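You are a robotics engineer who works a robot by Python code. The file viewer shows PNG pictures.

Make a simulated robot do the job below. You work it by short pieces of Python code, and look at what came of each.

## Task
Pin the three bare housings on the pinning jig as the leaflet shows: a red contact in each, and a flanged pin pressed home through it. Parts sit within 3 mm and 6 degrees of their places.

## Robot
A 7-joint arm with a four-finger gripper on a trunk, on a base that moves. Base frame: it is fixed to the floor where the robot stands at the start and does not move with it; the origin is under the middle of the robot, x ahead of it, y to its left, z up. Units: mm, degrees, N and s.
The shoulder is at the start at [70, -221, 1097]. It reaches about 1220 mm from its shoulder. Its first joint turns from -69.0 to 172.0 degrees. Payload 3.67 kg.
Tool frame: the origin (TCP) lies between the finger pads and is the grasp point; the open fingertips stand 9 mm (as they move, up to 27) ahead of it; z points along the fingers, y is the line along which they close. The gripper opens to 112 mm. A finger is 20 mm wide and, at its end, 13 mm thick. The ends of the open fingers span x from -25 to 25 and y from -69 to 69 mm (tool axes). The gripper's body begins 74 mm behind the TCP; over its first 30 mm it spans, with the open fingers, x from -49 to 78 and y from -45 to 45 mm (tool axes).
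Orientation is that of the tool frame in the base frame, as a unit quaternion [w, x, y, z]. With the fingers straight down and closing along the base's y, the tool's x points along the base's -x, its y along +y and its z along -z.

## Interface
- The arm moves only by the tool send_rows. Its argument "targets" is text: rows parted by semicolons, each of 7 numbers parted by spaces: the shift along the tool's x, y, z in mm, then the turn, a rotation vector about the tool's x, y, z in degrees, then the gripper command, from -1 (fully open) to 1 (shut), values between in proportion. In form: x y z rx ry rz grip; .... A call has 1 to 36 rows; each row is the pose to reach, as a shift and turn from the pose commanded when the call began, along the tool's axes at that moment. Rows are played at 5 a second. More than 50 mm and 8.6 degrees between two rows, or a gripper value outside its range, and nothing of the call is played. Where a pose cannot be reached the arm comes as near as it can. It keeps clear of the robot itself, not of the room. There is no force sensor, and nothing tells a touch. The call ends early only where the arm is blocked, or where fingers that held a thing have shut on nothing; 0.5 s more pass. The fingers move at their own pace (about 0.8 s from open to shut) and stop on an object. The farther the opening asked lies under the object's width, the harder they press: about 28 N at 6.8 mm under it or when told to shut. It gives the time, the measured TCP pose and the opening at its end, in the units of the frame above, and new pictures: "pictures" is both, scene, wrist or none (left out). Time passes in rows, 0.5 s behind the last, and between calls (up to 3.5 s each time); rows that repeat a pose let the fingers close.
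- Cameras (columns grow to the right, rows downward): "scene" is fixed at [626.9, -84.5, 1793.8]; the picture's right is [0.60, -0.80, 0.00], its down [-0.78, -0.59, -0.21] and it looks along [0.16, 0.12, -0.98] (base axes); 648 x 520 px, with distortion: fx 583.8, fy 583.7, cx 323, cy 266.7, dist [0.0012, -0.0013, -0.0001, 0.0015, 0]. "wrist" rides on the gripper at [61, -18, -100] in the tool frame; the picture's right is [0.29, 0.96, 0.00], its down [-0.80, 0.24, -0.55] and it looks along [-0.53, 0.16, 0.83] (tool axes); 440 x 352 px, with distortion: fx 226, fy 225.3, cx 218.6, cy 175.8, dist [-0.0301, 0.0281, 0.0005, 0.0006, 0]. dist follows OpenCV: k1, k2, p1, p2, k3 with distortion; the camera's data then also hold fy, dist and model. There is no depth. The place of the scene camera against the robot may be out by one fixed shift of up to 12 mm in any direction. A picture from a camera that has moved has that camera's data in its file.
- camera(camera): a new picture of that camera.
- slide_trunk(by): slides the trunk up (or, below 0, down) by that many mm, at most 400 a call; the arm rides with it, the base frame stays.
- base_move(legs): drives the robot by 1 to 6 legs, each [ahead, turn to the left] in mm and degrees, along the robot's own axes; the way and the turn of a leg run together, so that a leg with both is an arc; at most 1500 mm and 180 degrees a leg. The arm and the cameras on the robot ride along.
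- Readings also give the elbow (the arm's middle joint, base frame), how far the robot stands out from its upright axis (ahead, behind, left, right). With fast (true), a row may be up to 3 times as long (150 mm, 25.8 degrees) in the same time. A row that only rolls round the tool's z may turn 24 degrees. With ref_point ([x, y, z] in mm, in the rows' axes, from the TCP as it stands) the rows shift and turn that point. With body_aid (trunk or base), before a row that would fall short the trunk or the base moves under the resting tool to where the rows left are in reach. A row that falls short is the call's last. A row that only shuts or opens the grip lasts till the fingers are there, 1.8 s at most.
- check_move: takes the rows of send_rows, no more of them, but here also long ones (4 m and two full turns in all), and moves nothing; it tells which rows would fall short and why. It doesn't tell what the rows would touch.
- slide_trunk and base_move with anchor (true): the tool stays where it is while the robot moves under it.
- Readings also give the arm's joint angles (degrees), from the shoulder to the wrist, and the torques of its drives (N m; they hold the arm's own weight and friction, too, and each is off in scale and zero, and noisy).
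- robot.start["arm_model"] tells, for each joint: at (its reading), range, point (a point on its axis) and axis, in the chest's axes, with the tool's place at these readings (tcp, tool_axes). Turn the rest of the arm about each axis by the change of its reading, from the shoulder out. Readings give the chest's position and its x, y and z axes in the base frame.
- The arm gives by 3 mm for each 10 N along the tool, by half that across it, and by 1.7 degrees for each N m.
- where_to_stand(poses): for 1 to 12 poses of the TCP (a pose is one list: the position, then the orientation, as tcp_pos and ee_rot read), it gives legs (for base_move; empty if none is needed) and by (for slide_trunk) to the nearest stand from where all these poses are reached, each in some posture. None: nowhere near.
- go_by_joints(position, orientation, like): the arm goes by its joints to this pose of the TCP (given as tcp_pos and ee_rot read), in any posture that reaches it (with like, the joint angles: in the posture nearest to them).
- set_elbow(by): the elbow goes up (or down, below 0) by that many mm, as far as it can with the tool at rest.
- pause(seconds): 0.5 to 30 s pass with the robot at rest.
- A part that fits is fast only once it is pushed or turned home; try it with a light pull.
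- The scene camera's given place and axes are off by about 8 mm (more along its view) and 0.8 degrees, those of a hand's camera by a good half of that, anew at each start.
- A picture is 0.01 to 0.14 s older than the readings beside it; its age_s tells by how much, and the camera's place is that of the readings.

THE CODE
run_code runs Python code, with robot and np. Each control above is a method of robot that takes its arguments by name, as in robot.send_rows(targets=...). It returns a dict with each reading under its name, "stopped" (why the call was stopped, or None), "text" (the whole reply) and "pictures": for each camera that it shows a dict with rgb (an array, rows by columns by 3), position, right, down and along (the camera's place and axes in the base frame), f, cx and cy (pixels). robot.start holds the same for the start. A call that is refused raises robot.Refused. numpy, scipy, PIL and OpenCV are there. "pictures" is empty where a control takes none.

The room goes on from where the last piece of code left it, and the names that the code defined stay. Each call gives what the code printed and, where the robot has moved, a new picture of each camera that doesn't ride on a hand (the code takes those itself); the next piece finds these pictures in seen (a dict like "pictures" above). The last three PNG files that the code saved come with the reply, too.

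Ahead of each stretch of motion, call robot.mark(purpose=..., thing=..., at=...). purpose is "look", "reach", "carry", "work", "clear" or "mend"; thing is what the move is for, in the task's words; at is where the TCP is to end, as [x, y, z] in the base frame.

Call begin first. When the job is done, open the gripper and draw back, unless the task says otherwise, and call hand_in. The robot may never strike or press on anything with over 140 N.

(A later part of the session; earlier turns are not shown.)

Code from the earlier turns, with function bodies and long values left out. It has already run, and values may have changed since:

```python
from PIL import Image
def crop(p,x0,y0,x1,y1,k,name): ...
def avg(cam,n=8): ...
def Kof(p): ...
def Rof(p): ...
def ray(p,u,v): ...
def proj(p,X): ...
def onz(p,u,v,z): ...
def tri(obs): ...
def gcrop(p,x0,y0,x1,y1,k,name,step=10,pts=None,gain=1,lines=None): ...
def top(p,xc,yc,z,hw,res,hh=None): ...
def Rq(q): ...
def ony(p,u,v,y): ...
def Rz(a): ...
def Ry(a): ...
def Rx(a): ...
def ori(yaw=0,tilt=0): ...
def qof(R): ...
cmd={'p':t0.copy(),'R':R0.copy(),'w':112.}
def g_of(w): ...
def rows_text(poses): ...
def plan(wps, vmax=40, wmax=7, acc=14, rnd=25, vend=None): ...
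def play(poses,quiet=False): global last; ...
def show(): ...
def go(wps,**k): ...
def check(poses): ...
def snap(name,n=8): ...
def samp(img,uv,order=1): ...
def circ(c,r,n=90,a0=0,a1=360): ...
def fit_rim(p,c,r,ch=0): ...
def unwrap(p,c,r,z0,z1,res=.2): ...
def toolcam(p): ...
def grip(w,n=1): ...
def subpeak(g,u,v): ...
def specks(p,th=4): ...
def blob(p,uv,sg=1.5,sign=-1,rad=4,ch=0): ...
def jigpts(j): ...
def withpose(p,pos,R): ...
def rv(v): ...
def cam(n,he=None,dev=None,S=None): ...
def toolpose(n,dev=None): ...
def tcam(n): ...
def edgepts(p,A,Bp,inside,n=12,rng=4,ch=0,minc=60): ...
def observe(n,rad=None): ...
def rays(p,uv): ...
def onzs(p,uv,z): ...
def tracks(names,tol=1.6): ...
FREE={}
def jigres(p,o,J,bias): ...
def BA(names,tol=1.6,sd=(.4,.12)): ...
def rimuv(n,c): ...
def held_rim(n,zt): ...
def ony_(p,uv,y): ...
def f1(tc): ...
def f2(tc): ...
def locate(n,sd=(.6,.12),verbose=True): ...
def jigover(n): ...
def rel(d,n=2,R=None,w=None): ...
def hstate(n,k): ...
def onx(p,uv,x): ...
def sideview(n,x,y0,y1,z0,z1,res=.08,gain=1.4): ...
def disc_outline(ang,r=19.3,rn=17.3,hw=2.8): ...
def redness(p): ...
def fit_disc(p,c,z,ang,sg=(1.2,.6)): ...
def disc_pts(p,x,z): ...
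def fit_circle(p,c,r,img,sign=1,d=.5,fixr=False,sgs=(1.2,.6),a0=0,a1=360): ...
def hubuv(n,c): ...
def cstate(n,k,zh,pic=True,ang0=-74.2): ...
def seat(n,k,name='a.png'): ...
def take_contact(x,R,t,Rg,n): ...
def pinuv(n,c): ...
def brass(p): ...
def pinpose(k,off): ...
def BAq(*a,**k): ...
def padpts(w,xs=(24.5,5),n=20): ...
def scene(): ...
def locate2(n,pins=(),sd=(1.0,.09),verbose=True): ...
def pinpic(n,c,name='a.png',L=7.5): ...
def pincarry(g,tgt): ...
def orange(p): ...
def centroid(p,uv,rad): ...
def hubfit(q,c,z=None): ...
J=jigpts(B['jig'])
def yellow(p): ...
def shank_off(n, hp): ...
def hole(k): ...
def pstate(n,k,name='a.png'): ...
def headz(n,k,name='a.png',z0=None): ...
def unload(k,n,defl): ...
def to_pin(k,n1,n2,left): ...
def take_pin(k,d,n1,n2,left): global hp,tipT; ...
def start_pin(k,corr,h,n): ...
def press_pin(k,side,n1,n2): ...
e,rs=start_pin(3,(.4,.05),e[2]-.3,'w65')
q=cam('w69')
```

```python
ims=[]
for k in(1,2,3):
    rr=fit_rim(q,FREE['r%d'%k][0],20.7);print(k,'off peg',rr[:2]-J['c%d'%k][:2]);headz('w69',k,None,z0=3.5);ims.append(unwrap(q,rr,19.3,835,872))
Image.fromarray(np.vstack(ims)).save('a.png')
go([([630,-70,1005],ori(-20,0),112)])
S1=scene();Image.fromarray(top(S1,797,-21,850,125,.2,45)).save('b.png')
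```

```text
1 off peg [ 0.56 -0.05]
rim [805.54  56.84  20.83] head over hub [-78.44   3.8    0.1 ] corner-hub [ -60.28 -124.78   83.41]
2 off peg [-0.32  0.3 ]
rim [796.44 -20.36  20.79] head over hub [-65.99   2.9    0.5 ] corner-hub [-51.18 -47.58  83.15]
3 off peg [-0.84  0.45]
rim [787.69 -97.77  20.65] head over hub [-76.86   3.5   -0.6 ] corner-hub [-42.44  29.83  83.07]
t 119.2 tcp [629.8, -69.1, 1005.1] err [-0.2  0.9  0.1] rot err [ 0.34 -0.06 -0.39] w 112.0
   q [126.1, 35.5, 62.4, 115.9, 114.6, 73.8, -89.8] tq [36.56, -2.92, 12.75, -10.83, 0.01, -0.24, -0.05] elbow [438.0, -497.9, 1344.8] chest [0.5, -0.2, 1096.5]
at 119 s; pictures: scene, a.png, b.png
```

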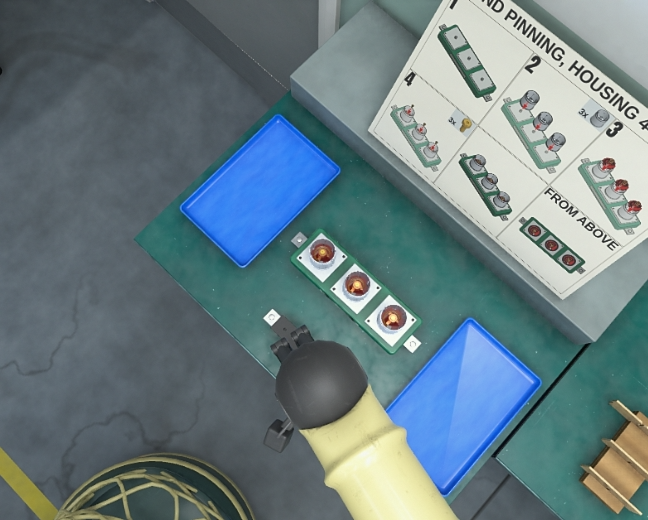

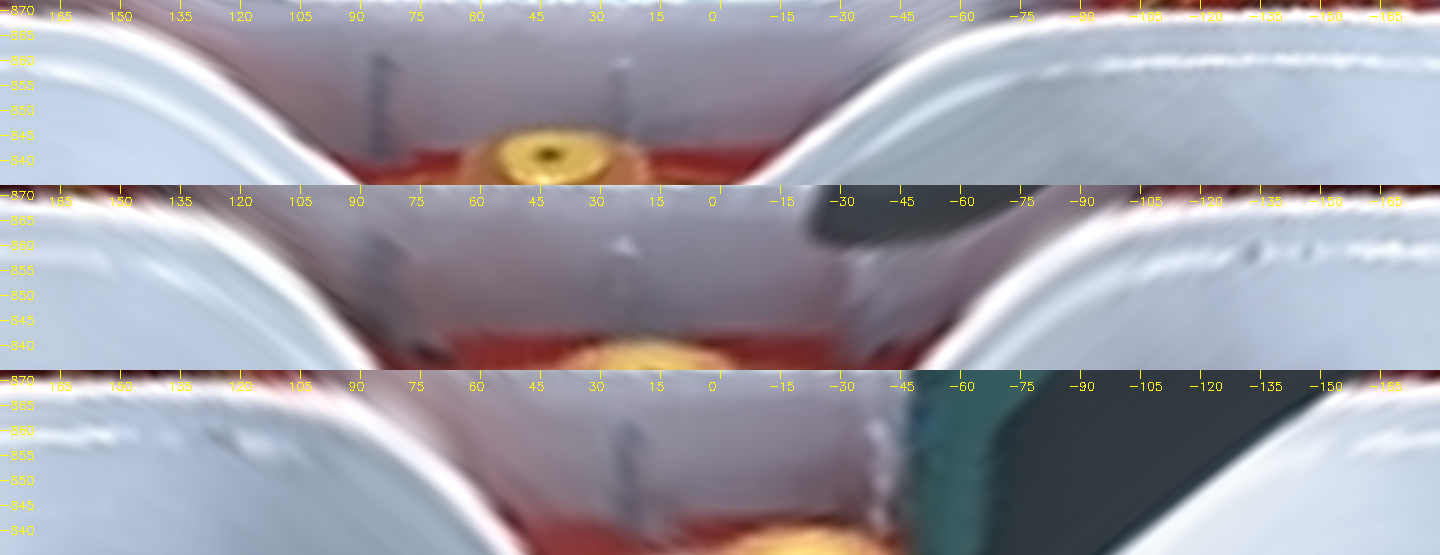

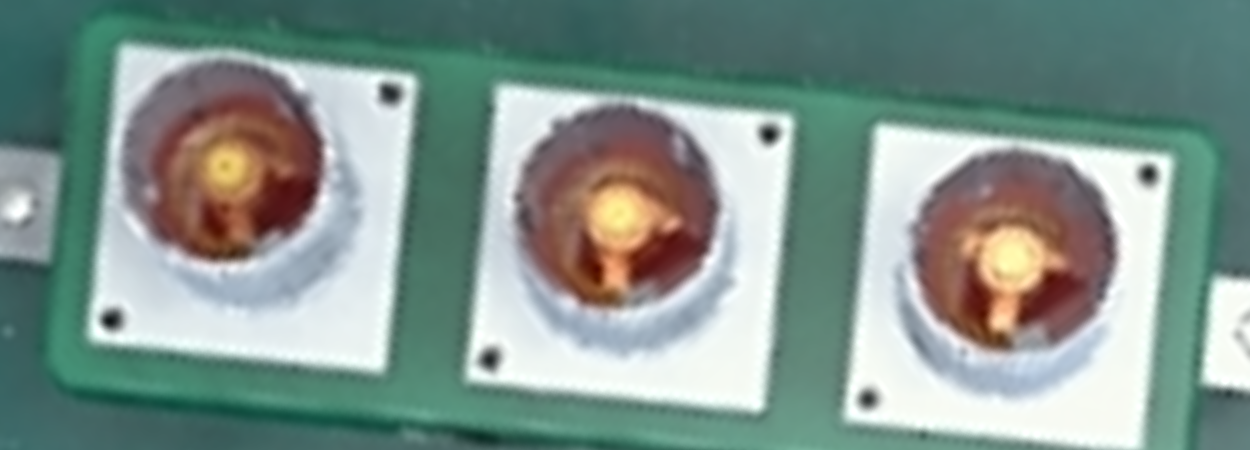

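Request:
hand_in()

```text
Handed in.
```

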